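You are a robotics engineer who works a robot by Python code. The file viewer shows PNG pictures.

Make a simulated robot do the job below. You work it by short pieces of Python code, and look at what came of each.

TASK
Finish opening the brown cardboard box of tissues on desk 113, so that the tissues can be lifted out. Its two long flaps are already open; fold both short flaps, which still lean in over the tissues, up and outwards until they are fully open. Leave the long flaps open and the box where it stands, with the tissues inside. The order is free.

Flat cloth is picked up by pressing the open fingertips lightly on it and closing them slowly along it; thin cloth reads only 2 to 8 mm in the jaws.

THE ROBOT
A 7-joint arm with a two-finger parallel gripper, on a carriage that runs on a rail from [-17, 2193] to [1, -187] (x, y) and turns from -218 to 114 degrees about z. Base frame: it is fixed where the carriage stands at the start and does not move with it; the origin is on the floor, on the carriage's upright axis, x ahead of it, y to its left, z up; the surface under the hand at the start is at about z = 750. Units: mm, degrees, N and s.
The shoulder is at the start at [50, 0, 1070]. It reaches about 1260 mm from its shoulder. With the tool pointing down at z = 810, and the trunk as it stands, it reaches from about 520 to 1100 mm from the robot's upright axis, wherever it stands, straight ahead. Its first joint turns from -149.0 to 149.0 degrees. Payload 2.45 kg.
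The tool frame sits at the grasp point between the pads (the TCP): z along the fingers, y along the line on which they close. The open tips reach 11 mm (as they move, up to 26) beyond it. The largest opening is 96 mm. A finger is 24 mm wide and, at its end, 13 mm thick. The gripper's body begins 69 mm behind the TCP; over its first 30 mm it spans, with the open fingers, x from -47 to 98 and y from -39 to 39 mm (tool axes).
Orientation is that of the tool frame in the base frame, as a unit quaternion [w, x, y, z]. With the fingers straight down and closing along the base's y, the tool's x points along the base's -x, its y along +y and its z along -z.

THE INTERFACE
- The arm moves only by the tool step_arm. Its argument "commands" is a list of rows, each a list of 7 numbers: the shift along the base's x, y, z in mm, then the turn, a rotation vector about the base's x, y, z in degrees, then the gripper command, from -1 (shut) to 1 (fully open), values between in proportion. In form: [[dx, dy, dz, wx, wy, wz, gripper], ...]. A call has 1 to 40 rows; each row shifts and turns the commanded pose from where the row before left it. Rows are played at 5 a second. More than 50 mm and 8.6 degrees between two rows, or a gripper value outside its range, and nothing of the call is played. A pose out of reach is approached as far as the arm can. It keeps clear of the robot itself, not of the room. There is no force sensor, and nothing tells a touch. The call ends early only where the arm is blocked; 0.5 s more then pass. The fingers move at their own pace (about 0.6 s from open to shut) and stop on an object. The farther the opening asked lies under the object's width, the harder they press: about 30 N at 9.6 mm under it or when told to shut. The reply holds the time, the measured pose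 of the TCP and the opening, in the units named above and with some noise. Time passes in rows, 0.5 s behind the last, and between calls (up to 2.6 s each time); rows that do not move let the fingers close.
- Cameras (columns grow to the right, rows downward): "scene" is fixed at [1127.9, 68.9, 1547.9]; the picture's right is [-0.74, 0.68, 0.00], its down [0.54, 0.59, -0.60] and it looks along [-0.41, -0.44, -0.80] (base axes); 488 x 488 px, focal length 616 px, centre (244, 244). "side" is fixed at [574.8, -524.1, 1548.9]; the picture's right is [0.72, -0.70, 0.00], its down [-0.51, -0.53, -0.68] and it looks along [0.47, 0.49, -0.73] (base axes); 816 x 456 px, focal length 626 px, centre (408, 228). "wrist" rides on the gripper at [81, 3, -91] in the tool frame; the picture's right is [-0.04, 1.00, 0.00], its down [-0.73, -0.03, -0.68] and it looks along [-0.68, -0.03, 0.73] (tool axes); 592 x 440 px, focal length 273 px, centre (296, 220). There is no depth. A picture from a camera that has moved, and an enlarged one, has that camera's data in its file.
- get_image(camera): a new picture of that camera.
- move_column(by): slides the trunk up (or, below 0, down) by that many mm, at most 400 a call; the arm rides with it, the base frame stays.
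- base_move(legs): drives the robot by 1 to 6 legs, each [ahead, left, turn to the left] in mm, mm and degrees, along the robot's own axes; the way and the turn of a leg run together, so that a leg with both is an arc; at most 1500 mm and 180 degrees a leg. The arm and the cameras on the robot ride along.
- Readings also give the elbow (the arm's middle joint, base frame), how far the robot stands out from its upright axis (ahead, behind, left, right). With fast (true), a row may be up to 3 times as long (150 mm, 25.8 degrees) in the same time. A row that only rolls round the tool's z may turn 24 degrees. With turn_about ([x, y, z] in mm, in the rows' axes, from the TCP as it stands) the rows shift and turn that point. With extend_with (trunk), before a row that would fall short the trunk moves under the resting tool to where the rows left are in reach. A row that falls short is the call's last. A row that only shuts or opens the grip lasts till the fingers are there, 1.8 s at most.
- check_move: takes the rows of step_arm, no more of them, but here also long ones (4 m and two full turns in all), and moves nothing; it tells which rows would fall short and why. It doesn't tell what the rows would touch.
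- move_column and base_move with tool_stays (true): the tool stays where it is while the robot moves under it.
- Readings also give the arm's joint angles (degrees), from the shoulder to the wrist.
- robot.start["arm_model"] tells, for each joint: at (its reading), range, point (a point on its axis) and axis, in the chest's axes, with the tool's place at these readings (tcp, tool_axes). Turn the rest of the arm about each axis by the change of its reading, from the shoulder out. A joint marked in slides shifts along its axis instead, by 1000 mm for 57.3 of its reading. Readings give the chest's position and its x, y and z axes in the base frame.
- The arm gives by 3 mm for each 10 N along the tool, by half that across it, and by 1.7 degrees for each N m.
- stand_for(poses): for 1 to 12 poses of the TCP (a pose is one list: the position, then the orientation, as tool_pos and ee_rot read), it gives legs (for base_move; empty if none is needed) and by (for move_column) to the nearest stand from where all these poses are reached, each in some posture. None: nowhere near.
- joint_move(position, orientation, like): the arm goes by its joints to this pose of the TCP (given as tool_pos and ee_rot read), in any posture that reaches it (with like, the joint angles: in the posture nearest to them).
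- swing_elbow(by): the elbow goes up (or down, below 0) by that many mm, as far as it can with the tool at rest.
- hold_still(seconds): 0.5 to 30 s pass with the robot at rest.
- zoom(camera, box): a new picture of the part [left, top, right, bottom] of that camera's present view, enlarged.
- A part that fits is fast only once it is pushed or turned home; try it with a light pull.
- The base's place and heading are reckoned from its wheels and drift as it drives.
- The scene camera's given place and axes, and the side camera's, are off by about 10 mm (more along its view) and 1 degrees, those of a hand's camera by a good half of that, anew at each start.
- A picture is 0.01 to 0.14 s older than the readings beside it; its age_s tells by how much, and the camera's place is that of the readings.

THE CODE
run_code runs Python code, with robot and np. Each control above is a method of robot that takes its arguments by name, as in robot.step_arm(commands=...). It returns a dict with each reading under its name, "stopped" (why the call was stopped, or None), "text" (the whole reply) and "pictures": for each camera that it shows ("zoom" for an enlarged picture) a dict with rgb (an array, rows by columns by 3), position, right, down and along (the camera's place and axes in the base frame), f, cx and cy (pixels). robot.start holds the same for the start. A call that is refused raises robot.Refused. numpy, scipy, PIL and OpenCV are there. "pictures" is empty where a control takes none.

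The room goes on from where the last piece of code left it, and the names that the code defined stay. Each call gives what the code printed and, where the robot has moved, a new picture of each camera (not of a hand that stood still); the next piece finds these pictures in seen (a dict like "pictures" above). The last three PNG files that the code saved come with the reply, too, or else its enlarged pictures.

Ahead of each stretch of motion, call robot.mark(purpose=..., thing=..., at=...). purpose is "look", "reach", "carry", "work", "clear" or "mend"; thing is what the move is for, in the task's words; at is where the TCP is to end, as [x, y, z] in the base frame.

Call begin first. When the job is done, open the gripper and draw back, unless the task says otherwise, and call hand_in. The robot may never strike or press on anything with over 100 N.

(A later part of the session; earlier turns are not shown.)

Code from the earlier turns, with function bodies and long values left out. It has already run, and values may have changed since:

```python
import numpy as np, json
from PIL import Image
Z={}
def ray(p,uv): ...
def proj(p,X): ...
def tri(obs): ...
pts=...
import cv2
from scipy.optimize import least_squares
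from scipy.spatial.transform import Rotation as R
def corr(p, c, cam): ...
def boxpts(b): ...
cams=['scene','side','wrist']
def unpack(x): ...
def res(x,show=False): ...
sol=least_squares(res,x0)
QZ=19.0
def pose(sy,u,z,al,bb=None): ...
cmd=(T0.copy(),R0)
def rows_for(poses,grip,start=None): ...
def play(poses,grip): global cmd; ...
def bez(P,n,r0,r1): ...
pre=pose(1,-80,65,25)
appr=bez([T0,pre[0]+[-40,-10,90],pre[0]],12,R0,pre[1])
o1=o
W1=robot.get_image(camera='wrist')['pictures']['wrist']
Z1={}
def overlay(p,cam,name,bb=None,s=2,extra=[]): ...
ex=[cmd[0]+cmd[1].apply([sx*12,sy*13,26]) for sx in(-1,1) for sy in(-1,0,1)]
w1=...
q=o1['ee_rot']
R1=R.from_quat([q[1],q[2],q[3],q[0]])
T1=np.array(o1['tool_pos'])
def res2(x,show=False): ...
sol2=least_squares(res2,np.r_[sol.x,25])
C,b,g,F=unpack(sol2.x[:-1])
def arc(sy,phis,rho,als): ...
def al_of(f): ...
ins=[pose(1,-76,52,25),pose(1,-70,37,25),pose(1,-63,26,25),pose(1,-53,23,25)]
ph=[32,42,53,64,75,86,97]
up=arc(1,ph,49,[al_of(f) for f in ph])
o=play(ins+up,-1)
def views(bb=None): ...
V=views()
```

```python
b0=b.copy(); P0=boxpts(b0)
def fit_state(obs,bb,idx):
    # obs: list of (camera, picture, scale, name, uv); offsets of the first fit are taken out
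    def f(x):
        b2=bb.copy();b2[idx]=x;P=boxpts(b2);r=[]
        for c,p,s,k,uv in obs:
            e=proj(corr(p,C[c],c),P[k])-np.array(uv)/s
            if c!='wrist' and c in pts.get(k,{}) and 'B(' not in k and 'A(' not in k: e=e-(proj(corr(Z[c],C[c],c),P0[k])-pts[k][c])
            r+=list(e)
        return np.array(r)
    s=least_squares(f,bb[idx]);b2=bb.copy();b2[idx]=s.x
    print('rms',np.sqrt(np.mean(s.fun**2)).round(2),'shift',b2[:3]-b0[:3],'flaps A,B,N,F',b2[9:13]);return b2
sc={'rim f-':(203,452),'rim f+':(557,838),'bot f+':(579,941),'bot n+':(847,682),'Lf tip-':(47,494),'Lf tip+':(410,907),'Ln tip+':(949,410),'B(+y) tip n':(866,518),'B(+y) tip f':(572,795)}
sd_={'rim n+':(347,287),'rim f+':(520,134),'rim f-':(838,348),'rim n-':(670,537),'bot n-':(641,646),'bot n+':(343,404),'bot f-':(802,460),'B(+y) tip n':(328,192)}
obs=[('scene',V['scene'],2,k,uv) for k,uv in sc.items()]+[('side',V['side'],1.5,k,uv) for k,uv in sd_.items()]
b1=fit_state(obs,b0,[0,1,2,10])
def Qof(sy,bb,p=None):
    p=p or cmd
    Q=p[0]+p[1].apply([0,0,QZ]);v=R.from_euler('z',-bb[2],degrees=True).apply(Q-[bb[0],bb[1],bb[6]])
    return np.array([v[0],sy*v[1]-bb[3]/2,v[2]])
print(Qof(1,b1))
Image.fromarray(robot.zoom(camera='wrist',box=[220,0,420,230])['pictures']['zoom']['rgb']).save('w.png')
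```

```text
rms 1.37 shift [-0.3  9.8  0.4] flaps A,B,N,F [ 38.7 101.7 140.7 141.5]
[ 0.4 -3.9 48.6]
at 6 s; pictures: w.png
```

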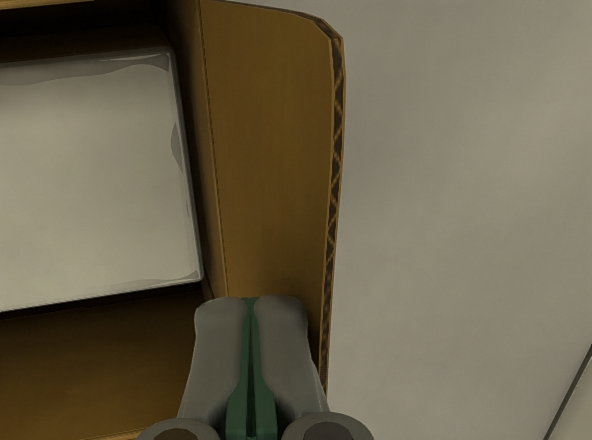

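```python
def fold_pose(sy,th,r,al,bb):
    t=np.radians(th);er=np.array([-np.cos(t),np.sin(t)]);et=np.array([np.sin(t),np.cos(t)])
    c=r*er-8*et; a=np.radians(al); n=np.array([np.cos(a),np.sin(a)])
    Q=c-6.5*n*np.clip((n@et)*6,-1,1)
    return pose(sy,Q[0],Q[1],al,bb),Q
ths=[110,120,131,142,153,164,174,182]; rs=[47.5,45.7,44,42.7,42.5,42.5,42.5,42.5]; als=[10,8,6,4,2,0,0,0]
seq=[]
for t,r_,a in zip(ths,rs,als):
    tt=np.radians(t);er=np.array([-np.cos(tt),np.sin(tt)]);et=np.array([np.sin(tt),np.cos(tt)]);n=np.array([np.cos(np.radians(a)),np.sin(np.radians(a))])
    Q=r_*er-8*et-6.5*n; print(t,Q); seq.append(pose(1,Q[0],Q[1],a,b1))
print(fold_pose(1,101.7,48,11.5,b1)[1])
robot.mark(purpose='work',thing='short flap of the box of tissues (+y side)',at=seq[-1][0].round(0).tolist())
o=play(seq,-1)
bb=b1.copy();bb[10]=182
V=views(bb)
```

```text
110 [ 2.3 46.2]
120 [ 9.5 42.7]
131 [16.4 37.8]
142 [22.2 32.1]
153 [27.7 26.2]
164 [32.1 19.4]
174 [34.9 12.4]
182 [36.3  6.5]
[-4.5 47.3]
time_s: 7.8
tool_pos: [964.1, -121.3, 880.0]
ee_rot: [0.002, -0.028, 1.0, 0.0]
finger_gap: 0.1
joint angles: [7.5, 91.6, 12.4, 14.0, 0.1, -91.4, -10.8]
elbow: [863.9, -107.1, 1095.6]
joints allow a turn about the tool's z of: [180.0, -160.0]
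trunk travel left (down, up): [-575.0, 135.0]
robot x, y, heading: [0.4, 1.8, -0.1]
stands out: [1011.0, 267.0, 2404.0, 398.0]
chest position: [-0.7, -0.3, 1068.5]
chest axes: [[1.0, 0.0, 0.0], [0.0, 1.0, 0.0], [0.0, 0.0, 1.0]]
err [ 1.2 -0.6  2.5] [ 0.  -0.2  0. ]
at 8 s; pictures: scene, wrist, side, o_scene.png, o_side.png
```

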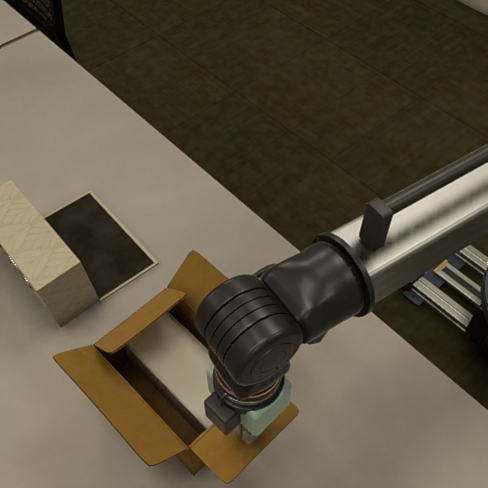

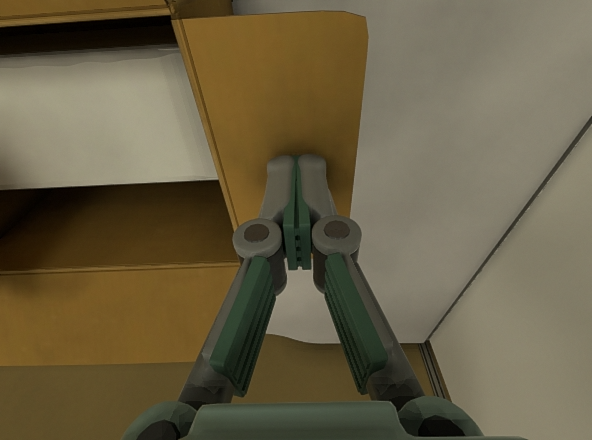

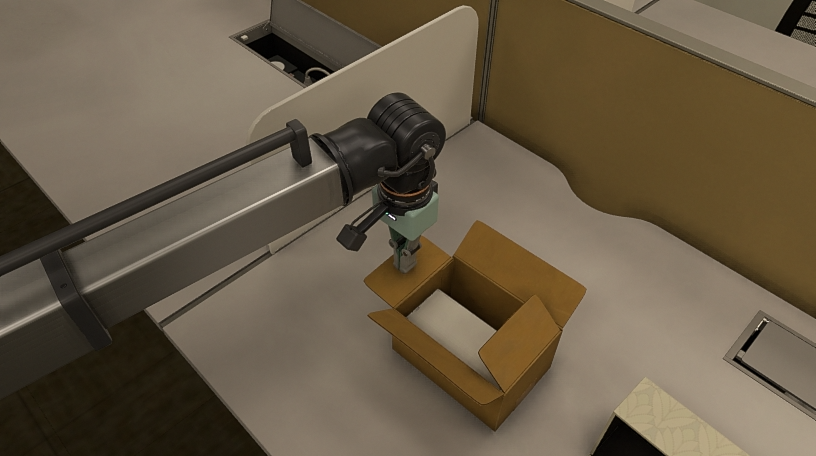

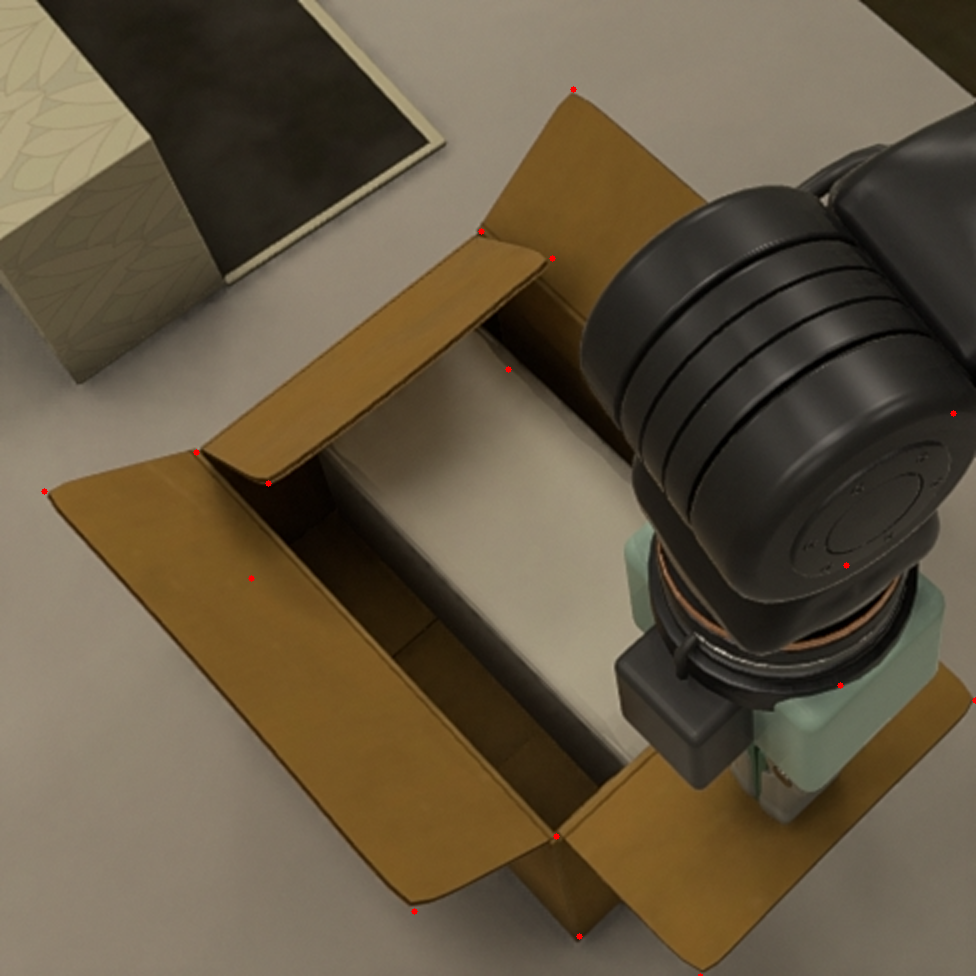

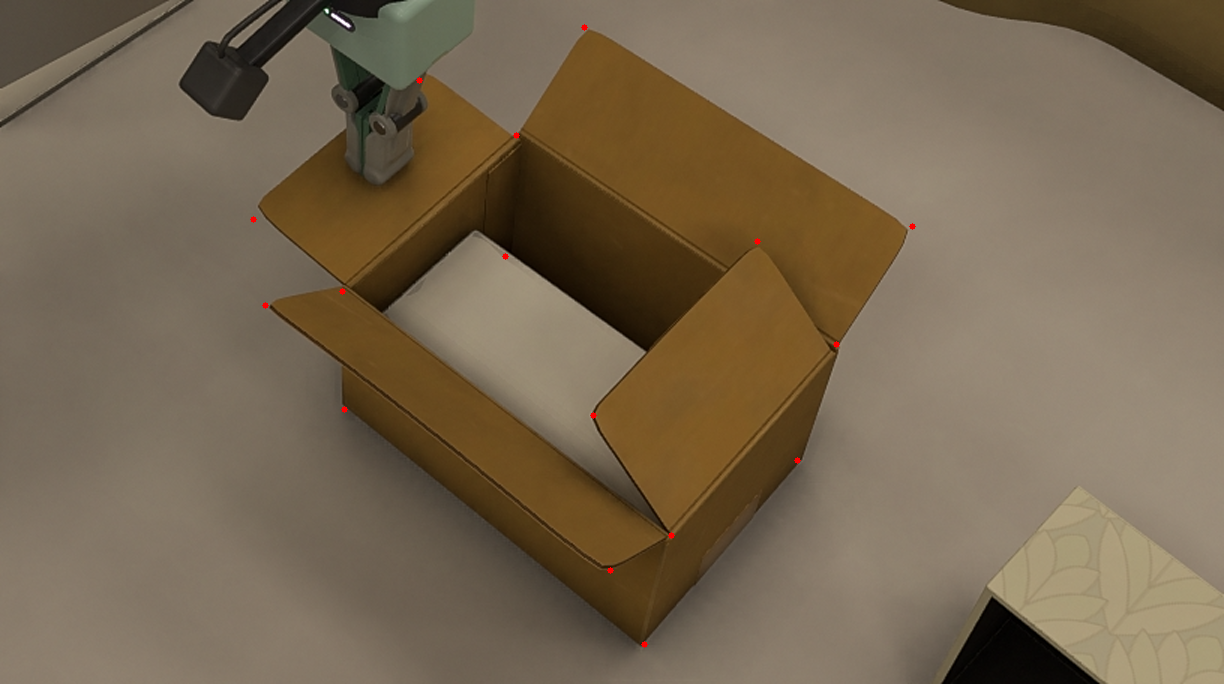

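```python
seq=[pose(1,38.5,1.5,0,b1),pose(1,40,-3,0,b1)]
robot.mark(purpose='work',thing='short flap of the box of tissues (+y side)',at=seq[-1][0].round(0).tolist())
o=play(seq,-1)
bb=b1.copy();bb[10]=192
V=views(bb)
```

```text
time_s: 8.7
tool_pos: [963.8, -115.7, 871.5]
ee_rot: [0.002, -0.028, 1.0, 0.0]
finger_gap: 0.1
joint angles: [7.3, 91.1, 12.4, 14.0, 0.0, -90.9, -10.5]
elbow: [862.4, -103.1, 1081.4]
joints allow a turn about the tool's z of: [180.0, -160.0]
trunk travel left (down, up): [-575.0, 135.0]
robot x, y, heading: [0.4, 1.8, -0.1]
stands out: [1012.0, 267.0, 2404.0, 398.0]
chest position: [-1.2, -0.2, 1068.6]
chest axes: [[1.0, 0.0001, 0.0005], [-0.0001, 1.0, -0.0001], [-0.0005, 0.0001, 1.0]]
err [1.1 1.3 3.5] [ 0.  -0.2  0. ]
at 9 s; pictures: scene, wrist, side, o_scene.png, o_side.png
```

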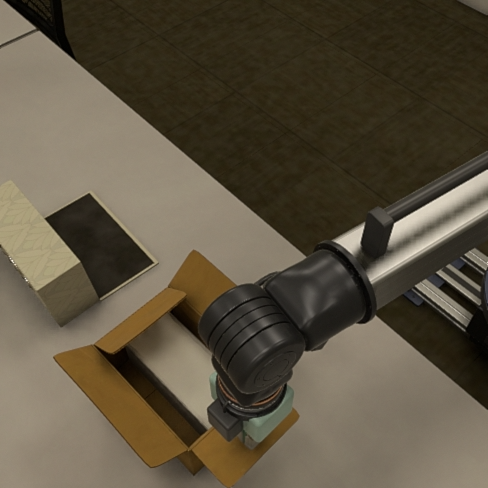

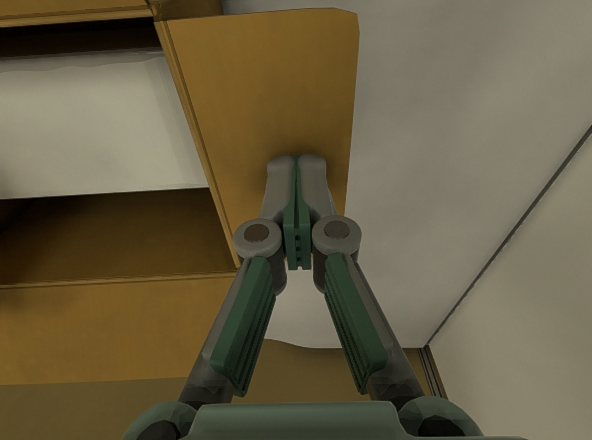

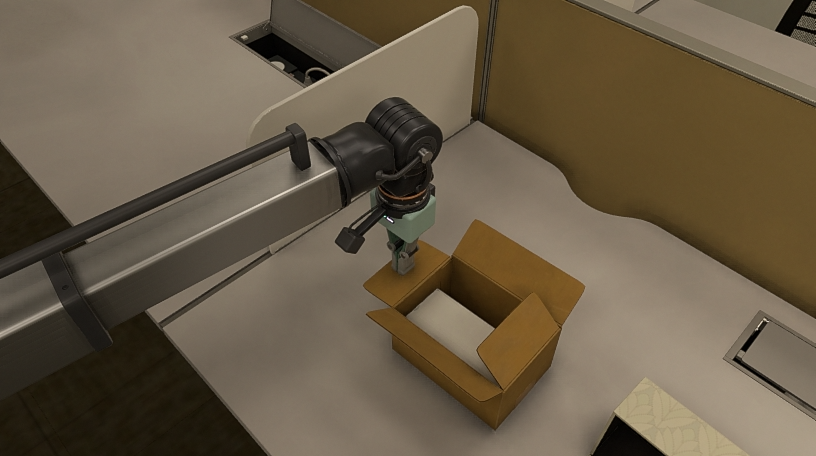

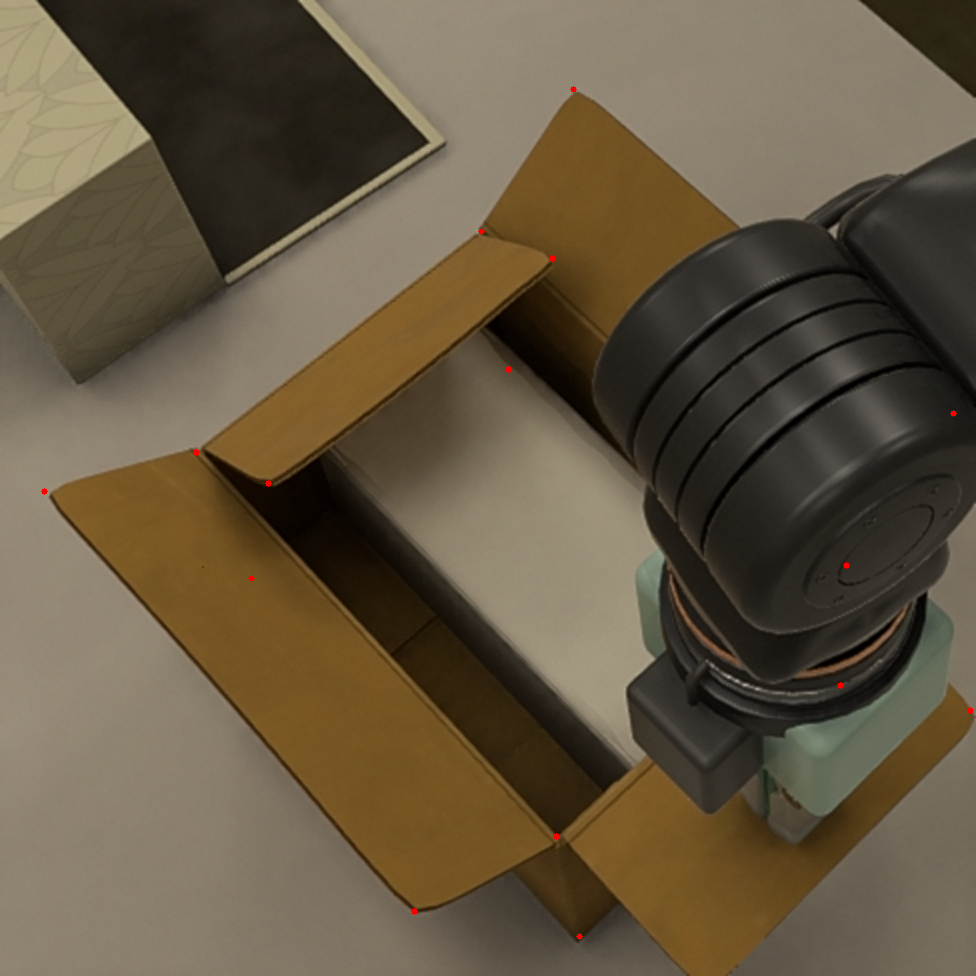

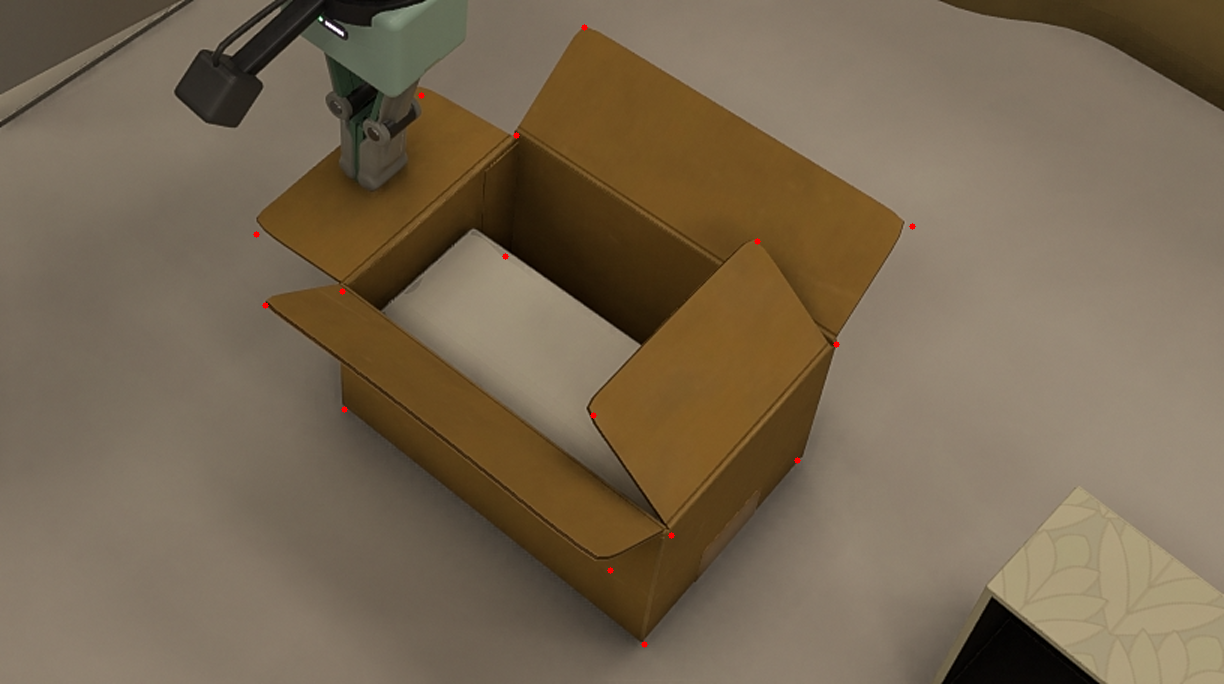

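```python
Lb=b1[3]
way=[(38.5,3,0),(35,12,0),(28,25,-1),(17,39,-4),(1,51,-8),(-20,59,-12),(-44,63,-17),(-68,63,-21),(-88,60,-24),(-102,55,-25)]
seq=[pose(1,u,z,a,b1) for u,z,a in way]
robot.mark(purpose='clear',thing='short flap of the box of tissues (+y side)',at=seq[3][0].round(0).tolist())
# one flowing call for the release and the swing over
robot.mark(purpose='reach',thing='short flap of the box of tissues (-y side)',at=seq[-1][0].round(0).tolist())
o=play(seq,-1)
print(Qof(-1,b1))
bb=b1.copy();bb[10]=150
V=views(bb)
Wn=robot.get_image(camera='wrist')['pictures']['wrist'];overlay(Wn,'wrist','o_wrist.png',bb=bb)
```

```text
time_s: 11.2
tool_pos: [970.8, -250.1, 925.9]
ee_rot: [0.007, -0.028, 0.976, -0.215]
finger_gap: 0.1
joint angles: [9.9, 93.2, 12.7, 14.3, -24.1, -87.4, -13.3]
elbow: [867.9, -140.5, 1119.4]
joints allow a turn about the tool's z of: [180.0, -160.0]
trunk travel left (down, up): [-575.0, 135.0]
robot x, y, heading: [0.4, 1.8, -0.1]
stands out: [1017.0, 267.0, 2404.0, 398.0]
chest position: [-0.7, -0.3, 1068.5]
chest axes: [[1.0, 0.0, 0.0], [0.0, 1.0, 0.0], [0.0, 0.0, 1.0]]
err [0.7 0.6 1.7] [ 0.2 -0.1  0.1]
[  0.  -82.3  55. ]
at 11 s; pictures: scene, wrist, side, o_scene.png, o_side.png, o_wrist.png
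```

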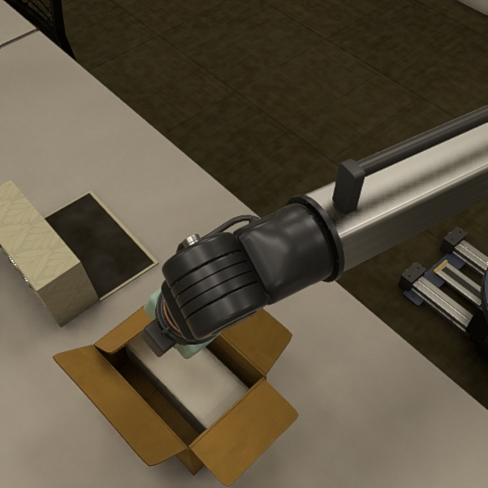

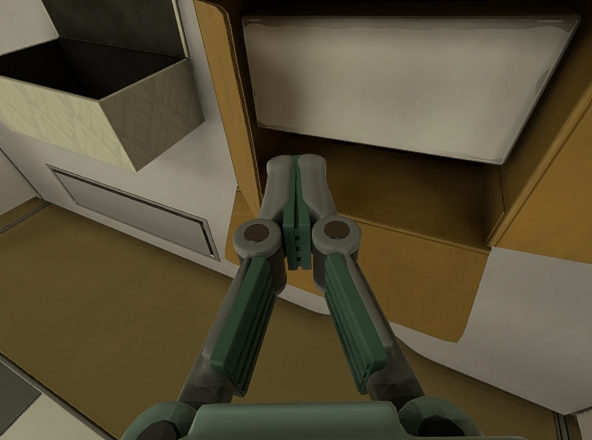

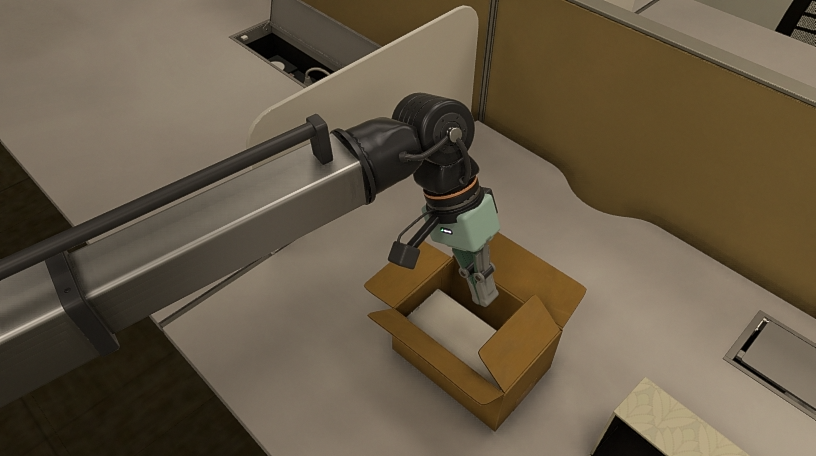

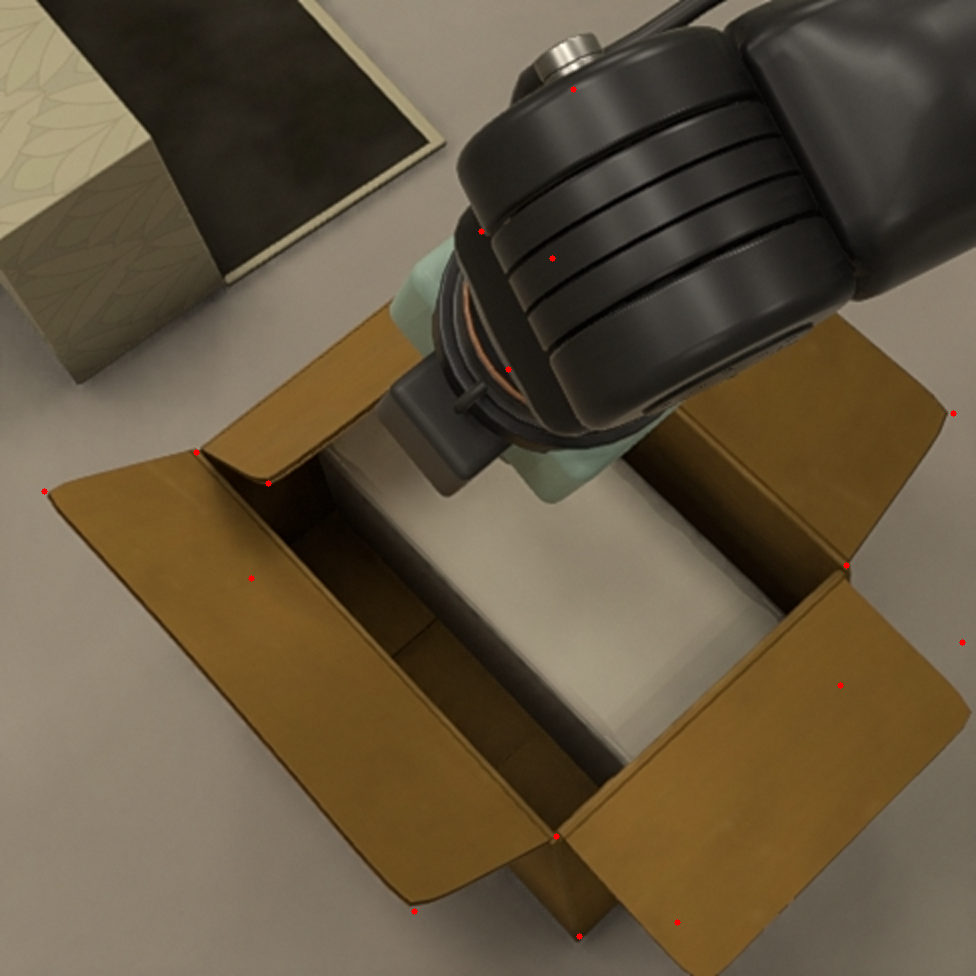

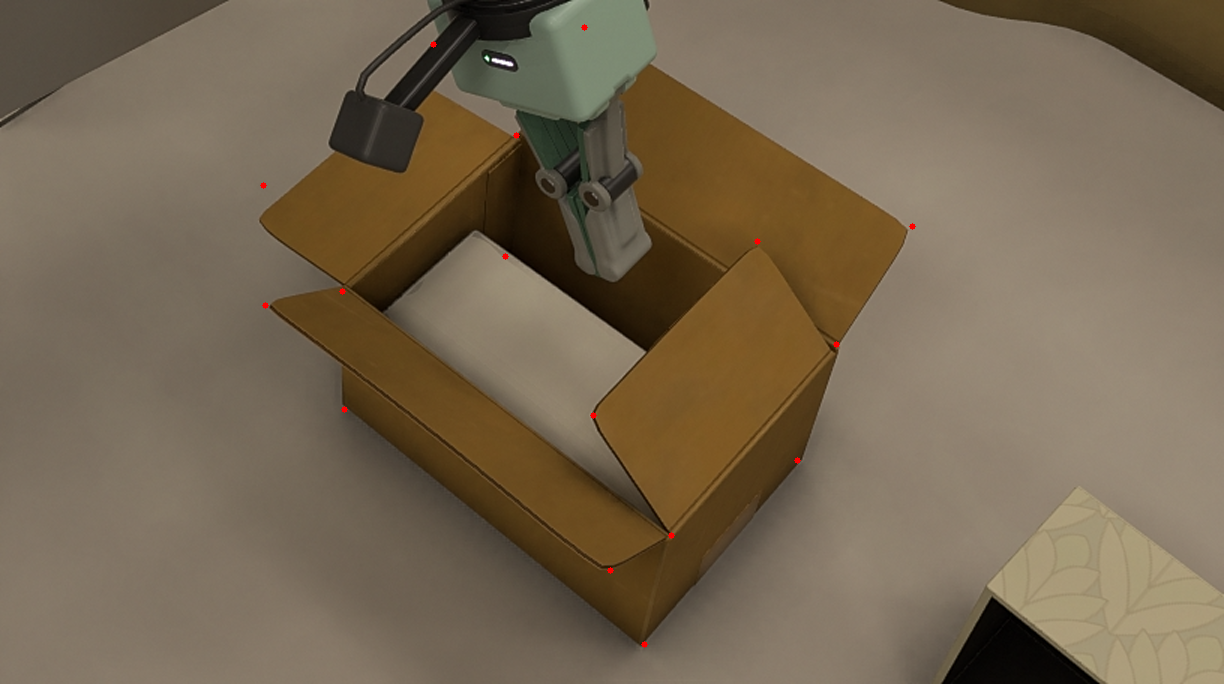

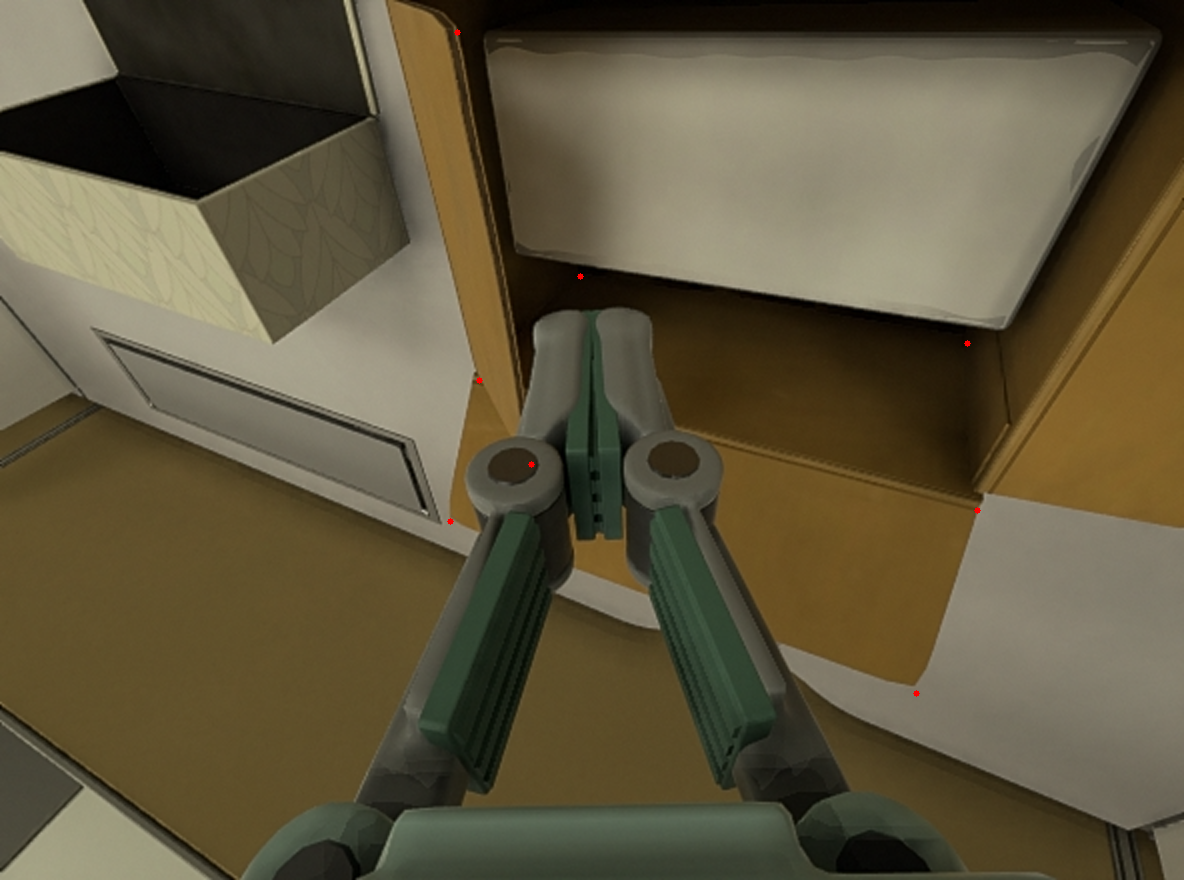

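```python
def fp(sy,t,r_,a,bb):
    tt=np.radians(t);er=np.array([-np.cos(tt),np.sin(tt)]);et=np.array([np.sin(tt),np.cos(tt)]);n=np.array([np.cos(np.radians(a)),np.sin(np.radians(a))])
    Q=r_*er-8*et-6.5*n; print(t,Q); return pose(sy,Q[0],Q[1],a,bb)
seq=[pose(-1,u,z,25,b1) for u,z in [(-77,44),(-70,32),(-62,24),(-53,24),(-45,31)]]+[pose(-1,-37,38.5,23,b1)]
seq+=[fp(-1,t,r_,a,b1) for t,r_,a in [(74,52,21),(84,51.5,18),(94,50.3,15.5),(104,49,13),(112,47.8,11)]]
robot.mark(purpose='work',thing='short flap of the box of tissues (-y side)',at=seq[-1][0].round(0).tolist())
o=play(seq,-1)
bb=b1.copy();bb[10]=185;bb[9]=112
V=views(bb)
Wn=robot.get_image(camera='wrist')['pictures']['wrist'];overlay(Wn,'wrist','o_wrist.png',bb=bb)
```

```text
74 [-28.1  45.5]
84 [-19.5  48.4]
94 [-10.7  49. ]
104 [-2.2 48. ]
112 [ 4.1 46.1]
time_s: 14.0
tool_pos: [976.2, -341.0, 917.7]
ee_rot: [0.003, -0.029, 0.995, -0.096]
finger_gap: 0.1
joint angles: [17.9, 93.6, 13.9, 15.5, -10.3, -89.4, -21.5]
elbow: [879.6, -268.0, 1123.7]
joints allow a turn about the tool's z of: [190.0, -150.0]
trunk travel left (down, up): [-575.0, 135.0]
robot x, y, heading: [0.4, 1.8, -0.1]
stands out: [1024.0, 267.0, 2404.0, 398.0]
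chest position: [-0.7, -0.3, 1068.5]
chest axes: [[1.0, 0.0, 0.0], [0.0, 1.0, 0.0], [0.0, 0.0, 1.0]]
err [1.  0.4 1. ] [-0.  -0.   0.2]
at 14 s; pictures: scene, wrist, side, o_scene.png, o_side.png, o_wrist.png
```

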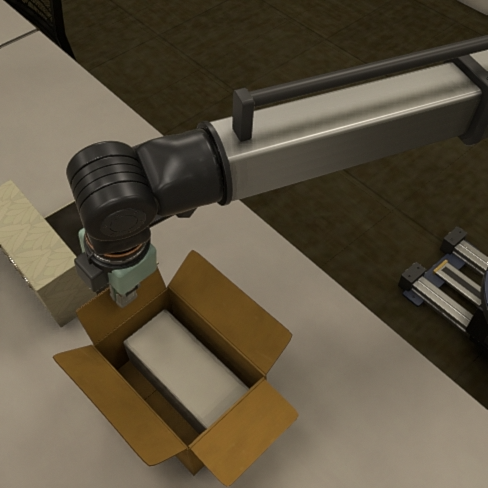

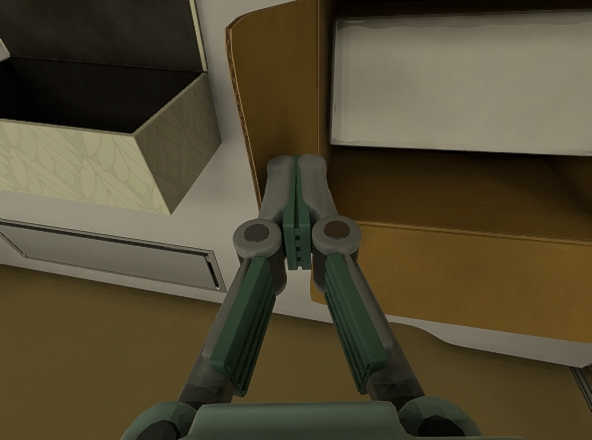

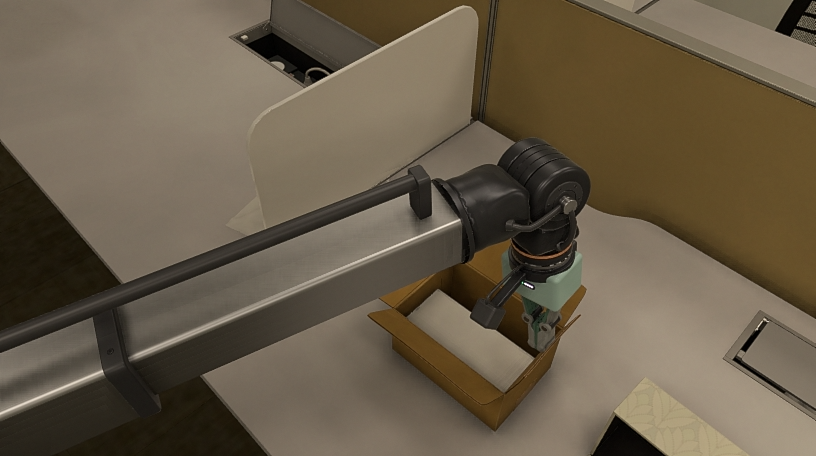

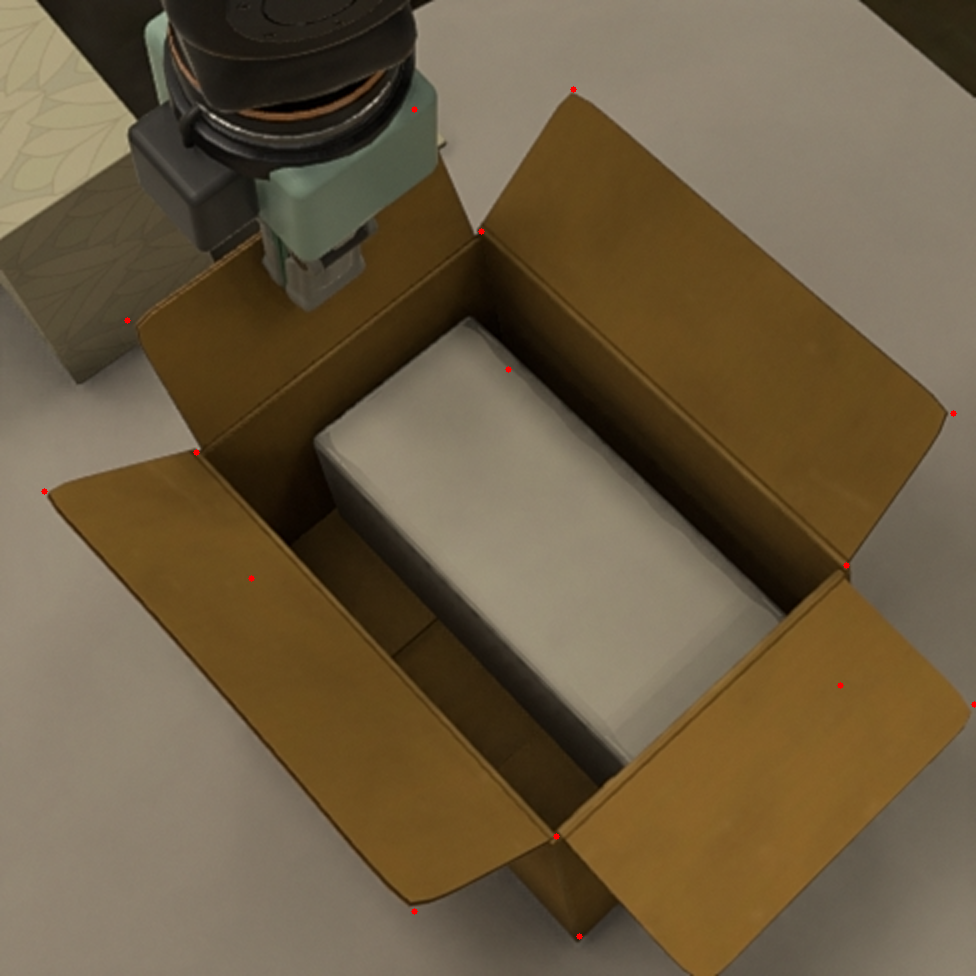

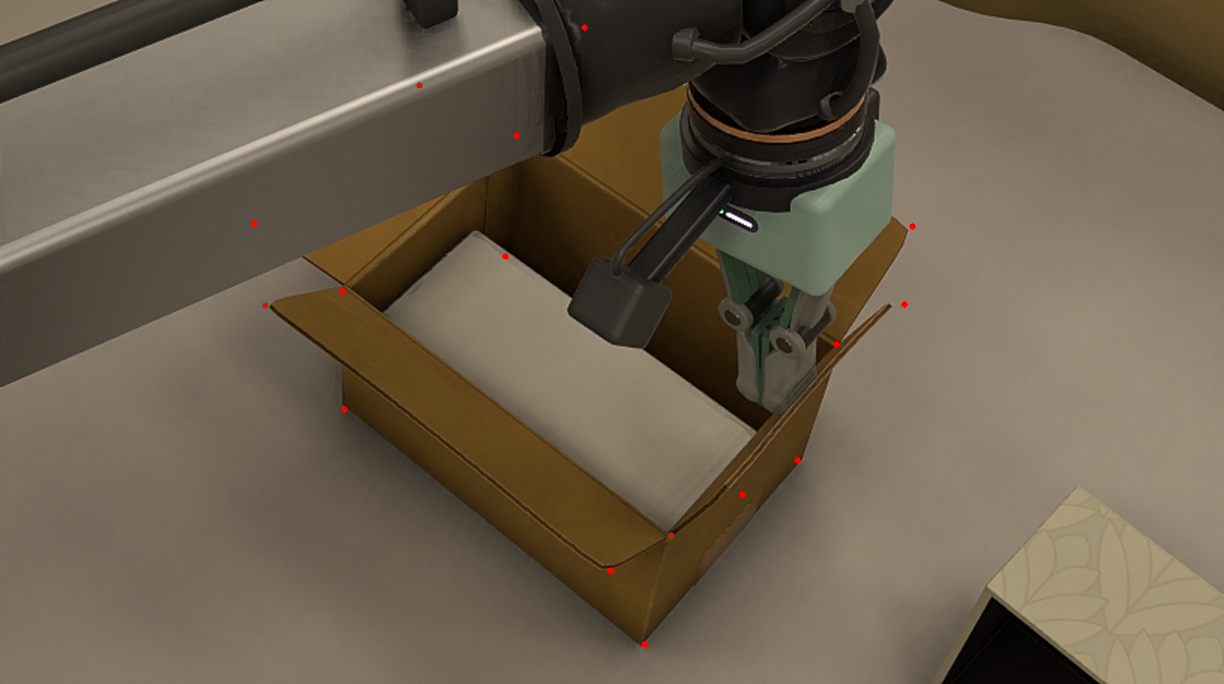

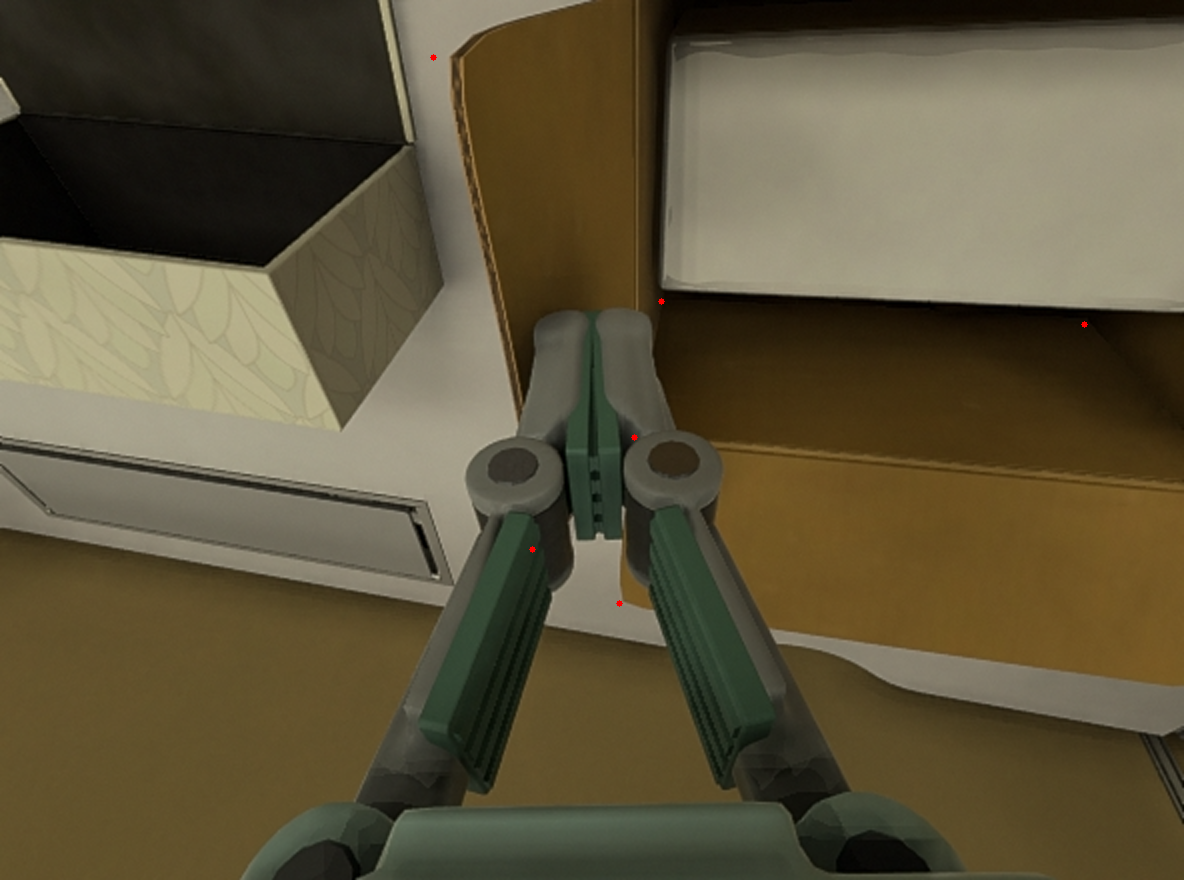

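```python
seq=[fp(-1,t,r_,a,b1) for t,r_,a in [(121,46.4,9),(132,44.8,6.5),(144,43.5,4),(156,43,2),(168,43,0),(178,43,0),(184,43.5,0)]]
robot.mark(purpose='work',thing='short flap of the box of tissues (-y side)',at=seq[-1][0].round(0).tolist())
o=play(seq,-1)
bb=b1.copy();bb[10]=185;bb[9]=180
V=views(bb)
```

```text
121 [10.6 42.9]
132 [17.6 37.9]
144 [24.  31.6]
156 [29.5 24.6]
168 [33.9 16.8]
178 [36.2  9.5]
184 [37.5  4.9]
time_s: 15.9
tool_pos: [978.4, -377.7, 879.5]
ee_rot: [0.0, -0.028, 1.0, 0.0]
finger_gap: 0.1
joint angles: [22.1, 91.4, 14.8, 16.3, 0.0, -91.5, -25.4]
elbow: [886.0, -339.6, 1093.2]
joints allow a turn about the tool's z of: [190.0, -140.0]
trunk travel left (down, up): [-575.0, 135.0]
robot x, y, heading: [0.4, 1.8, -0.1]
stands out: [1027.0, 267.0, 2404.0, 426.0]
chest position: [-0.7, -0.3, 1068.5]
chest axes: [[1.0, 0.0, 0.0], [0.0, 1.0, 0.0], [0.0, 0.0, 1.0]]
err [1.2 0.6 3.5] [0. 0. 0.]
at 16 s; pictures: scene, wrist, side, o_scene.png, o_side.png
```

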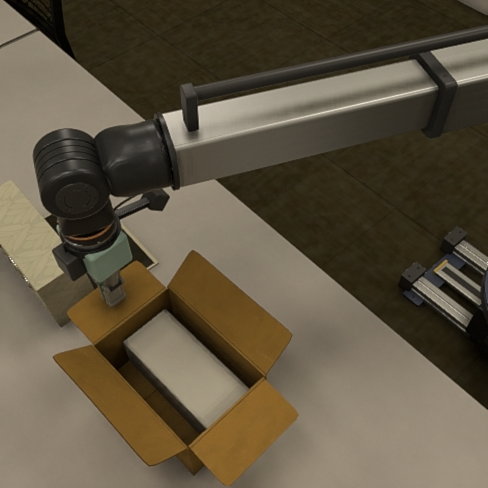

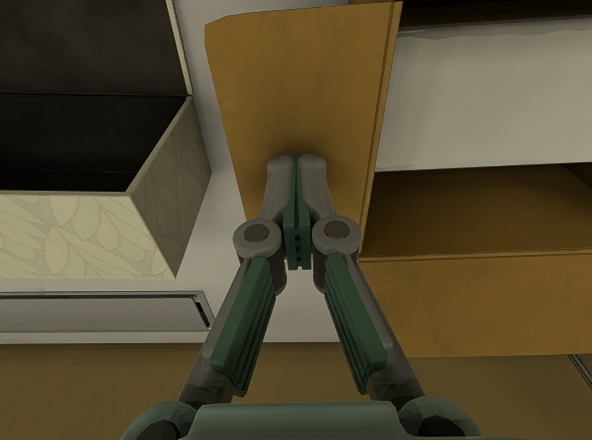

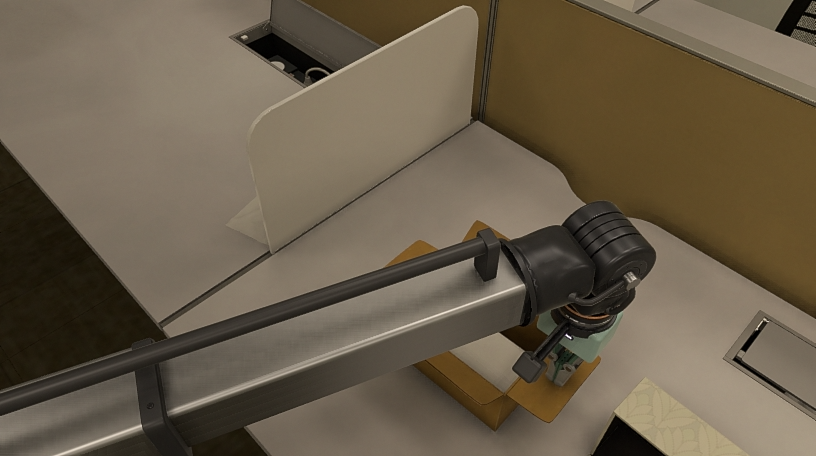

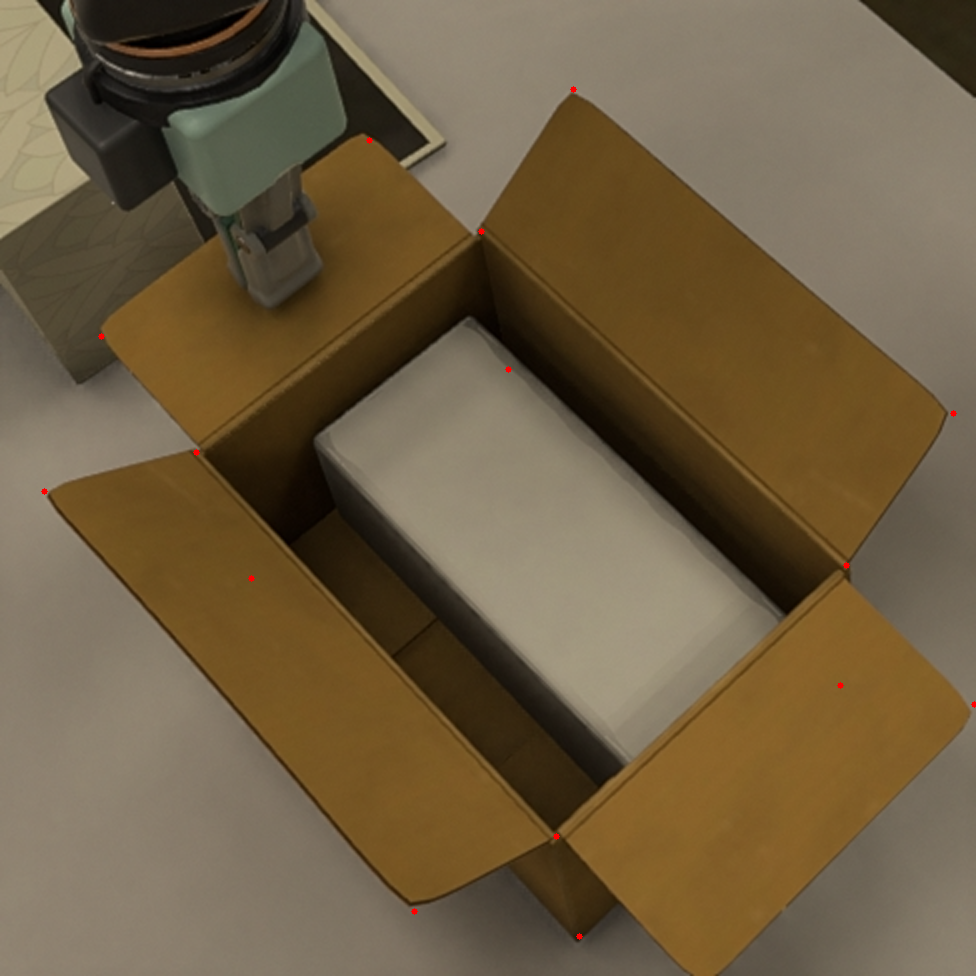

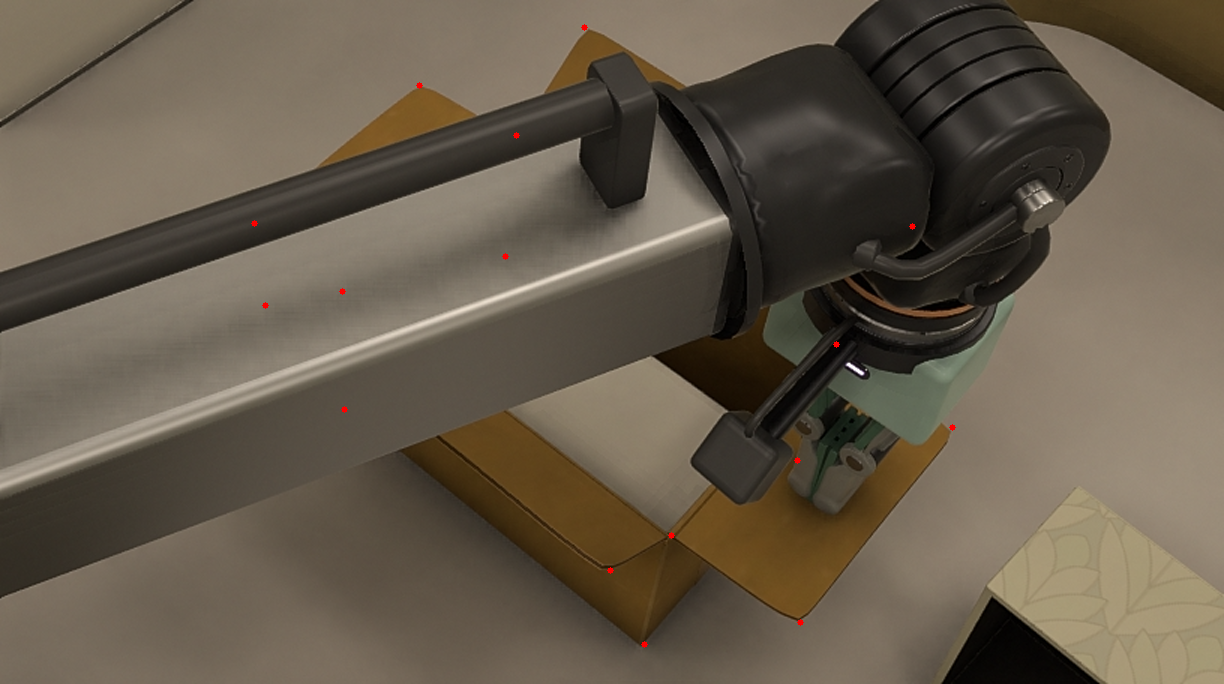

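```python
end=np.array([860,-350,1070.])
seq=bez([cmd[0],cmd[0]+[0,0,130],end],8,cmd[1],cmd[1])
print(np.array([p for p,_ in seq]))
grip=[-1,-1,-0.6,0,0.6,1,1,1]
robot.mark(purpose='clear',thing='box of tissues',at=end.tolist())
o=play(seq,grip)
V=views(bb)
Wn=robot.get_image(camera='wrist')['pictures']['wrist'];overlay(Wn,'wrist','o_wrist.png',bb=bb)
```

```text
[[ 976.4 -378.1  897.3]
 [ 972.4 -377.1  926. ]
 [ 963.2 -374.9  958. ]
 [ 947.9 -371.2  989.5]
 [ 927.  -366.2 1017.8]
 [ 902.8 -360.3 1041.3]
 [ 878.9 -354.6 1058.8]
 [ 860.  -350.  1070. ]]
time_s: 17.9
tool_pos: [861.4, -354.6, 1069.0]
ee_rot: [0.001, -0.028, 1.0, -0.001]
finger_gap: 95.8
joint angles: [23.6, 103.7, 12.2, 13.6, 0.0, -103.5, -26.8]
elbow: [770.6, -315.7, 1260.3]
joints allow a turn about the tool's z of: [190.0, -140.0]
trunk travel left (down, up): [-575.0, 135.0]
robot x, y, heading: [0.4, 1.8, -0.1]
stands out: [909.0, 267.0, 2404.0, 423.0]
chest position: [-0.7, -0.3, 1068.5]
chest axes: [[1.0, 0.0, 0.0], [0.0, 1.0, 0.0], [0.0, 0.0, 1.0]]
err [ 1.4 -4.6 -1. ] [-0.1 -0.1  0. ]
at 18 s; pictures: scene, wrist, side, o_scene.png, o_side.png, o_wrist.png
```

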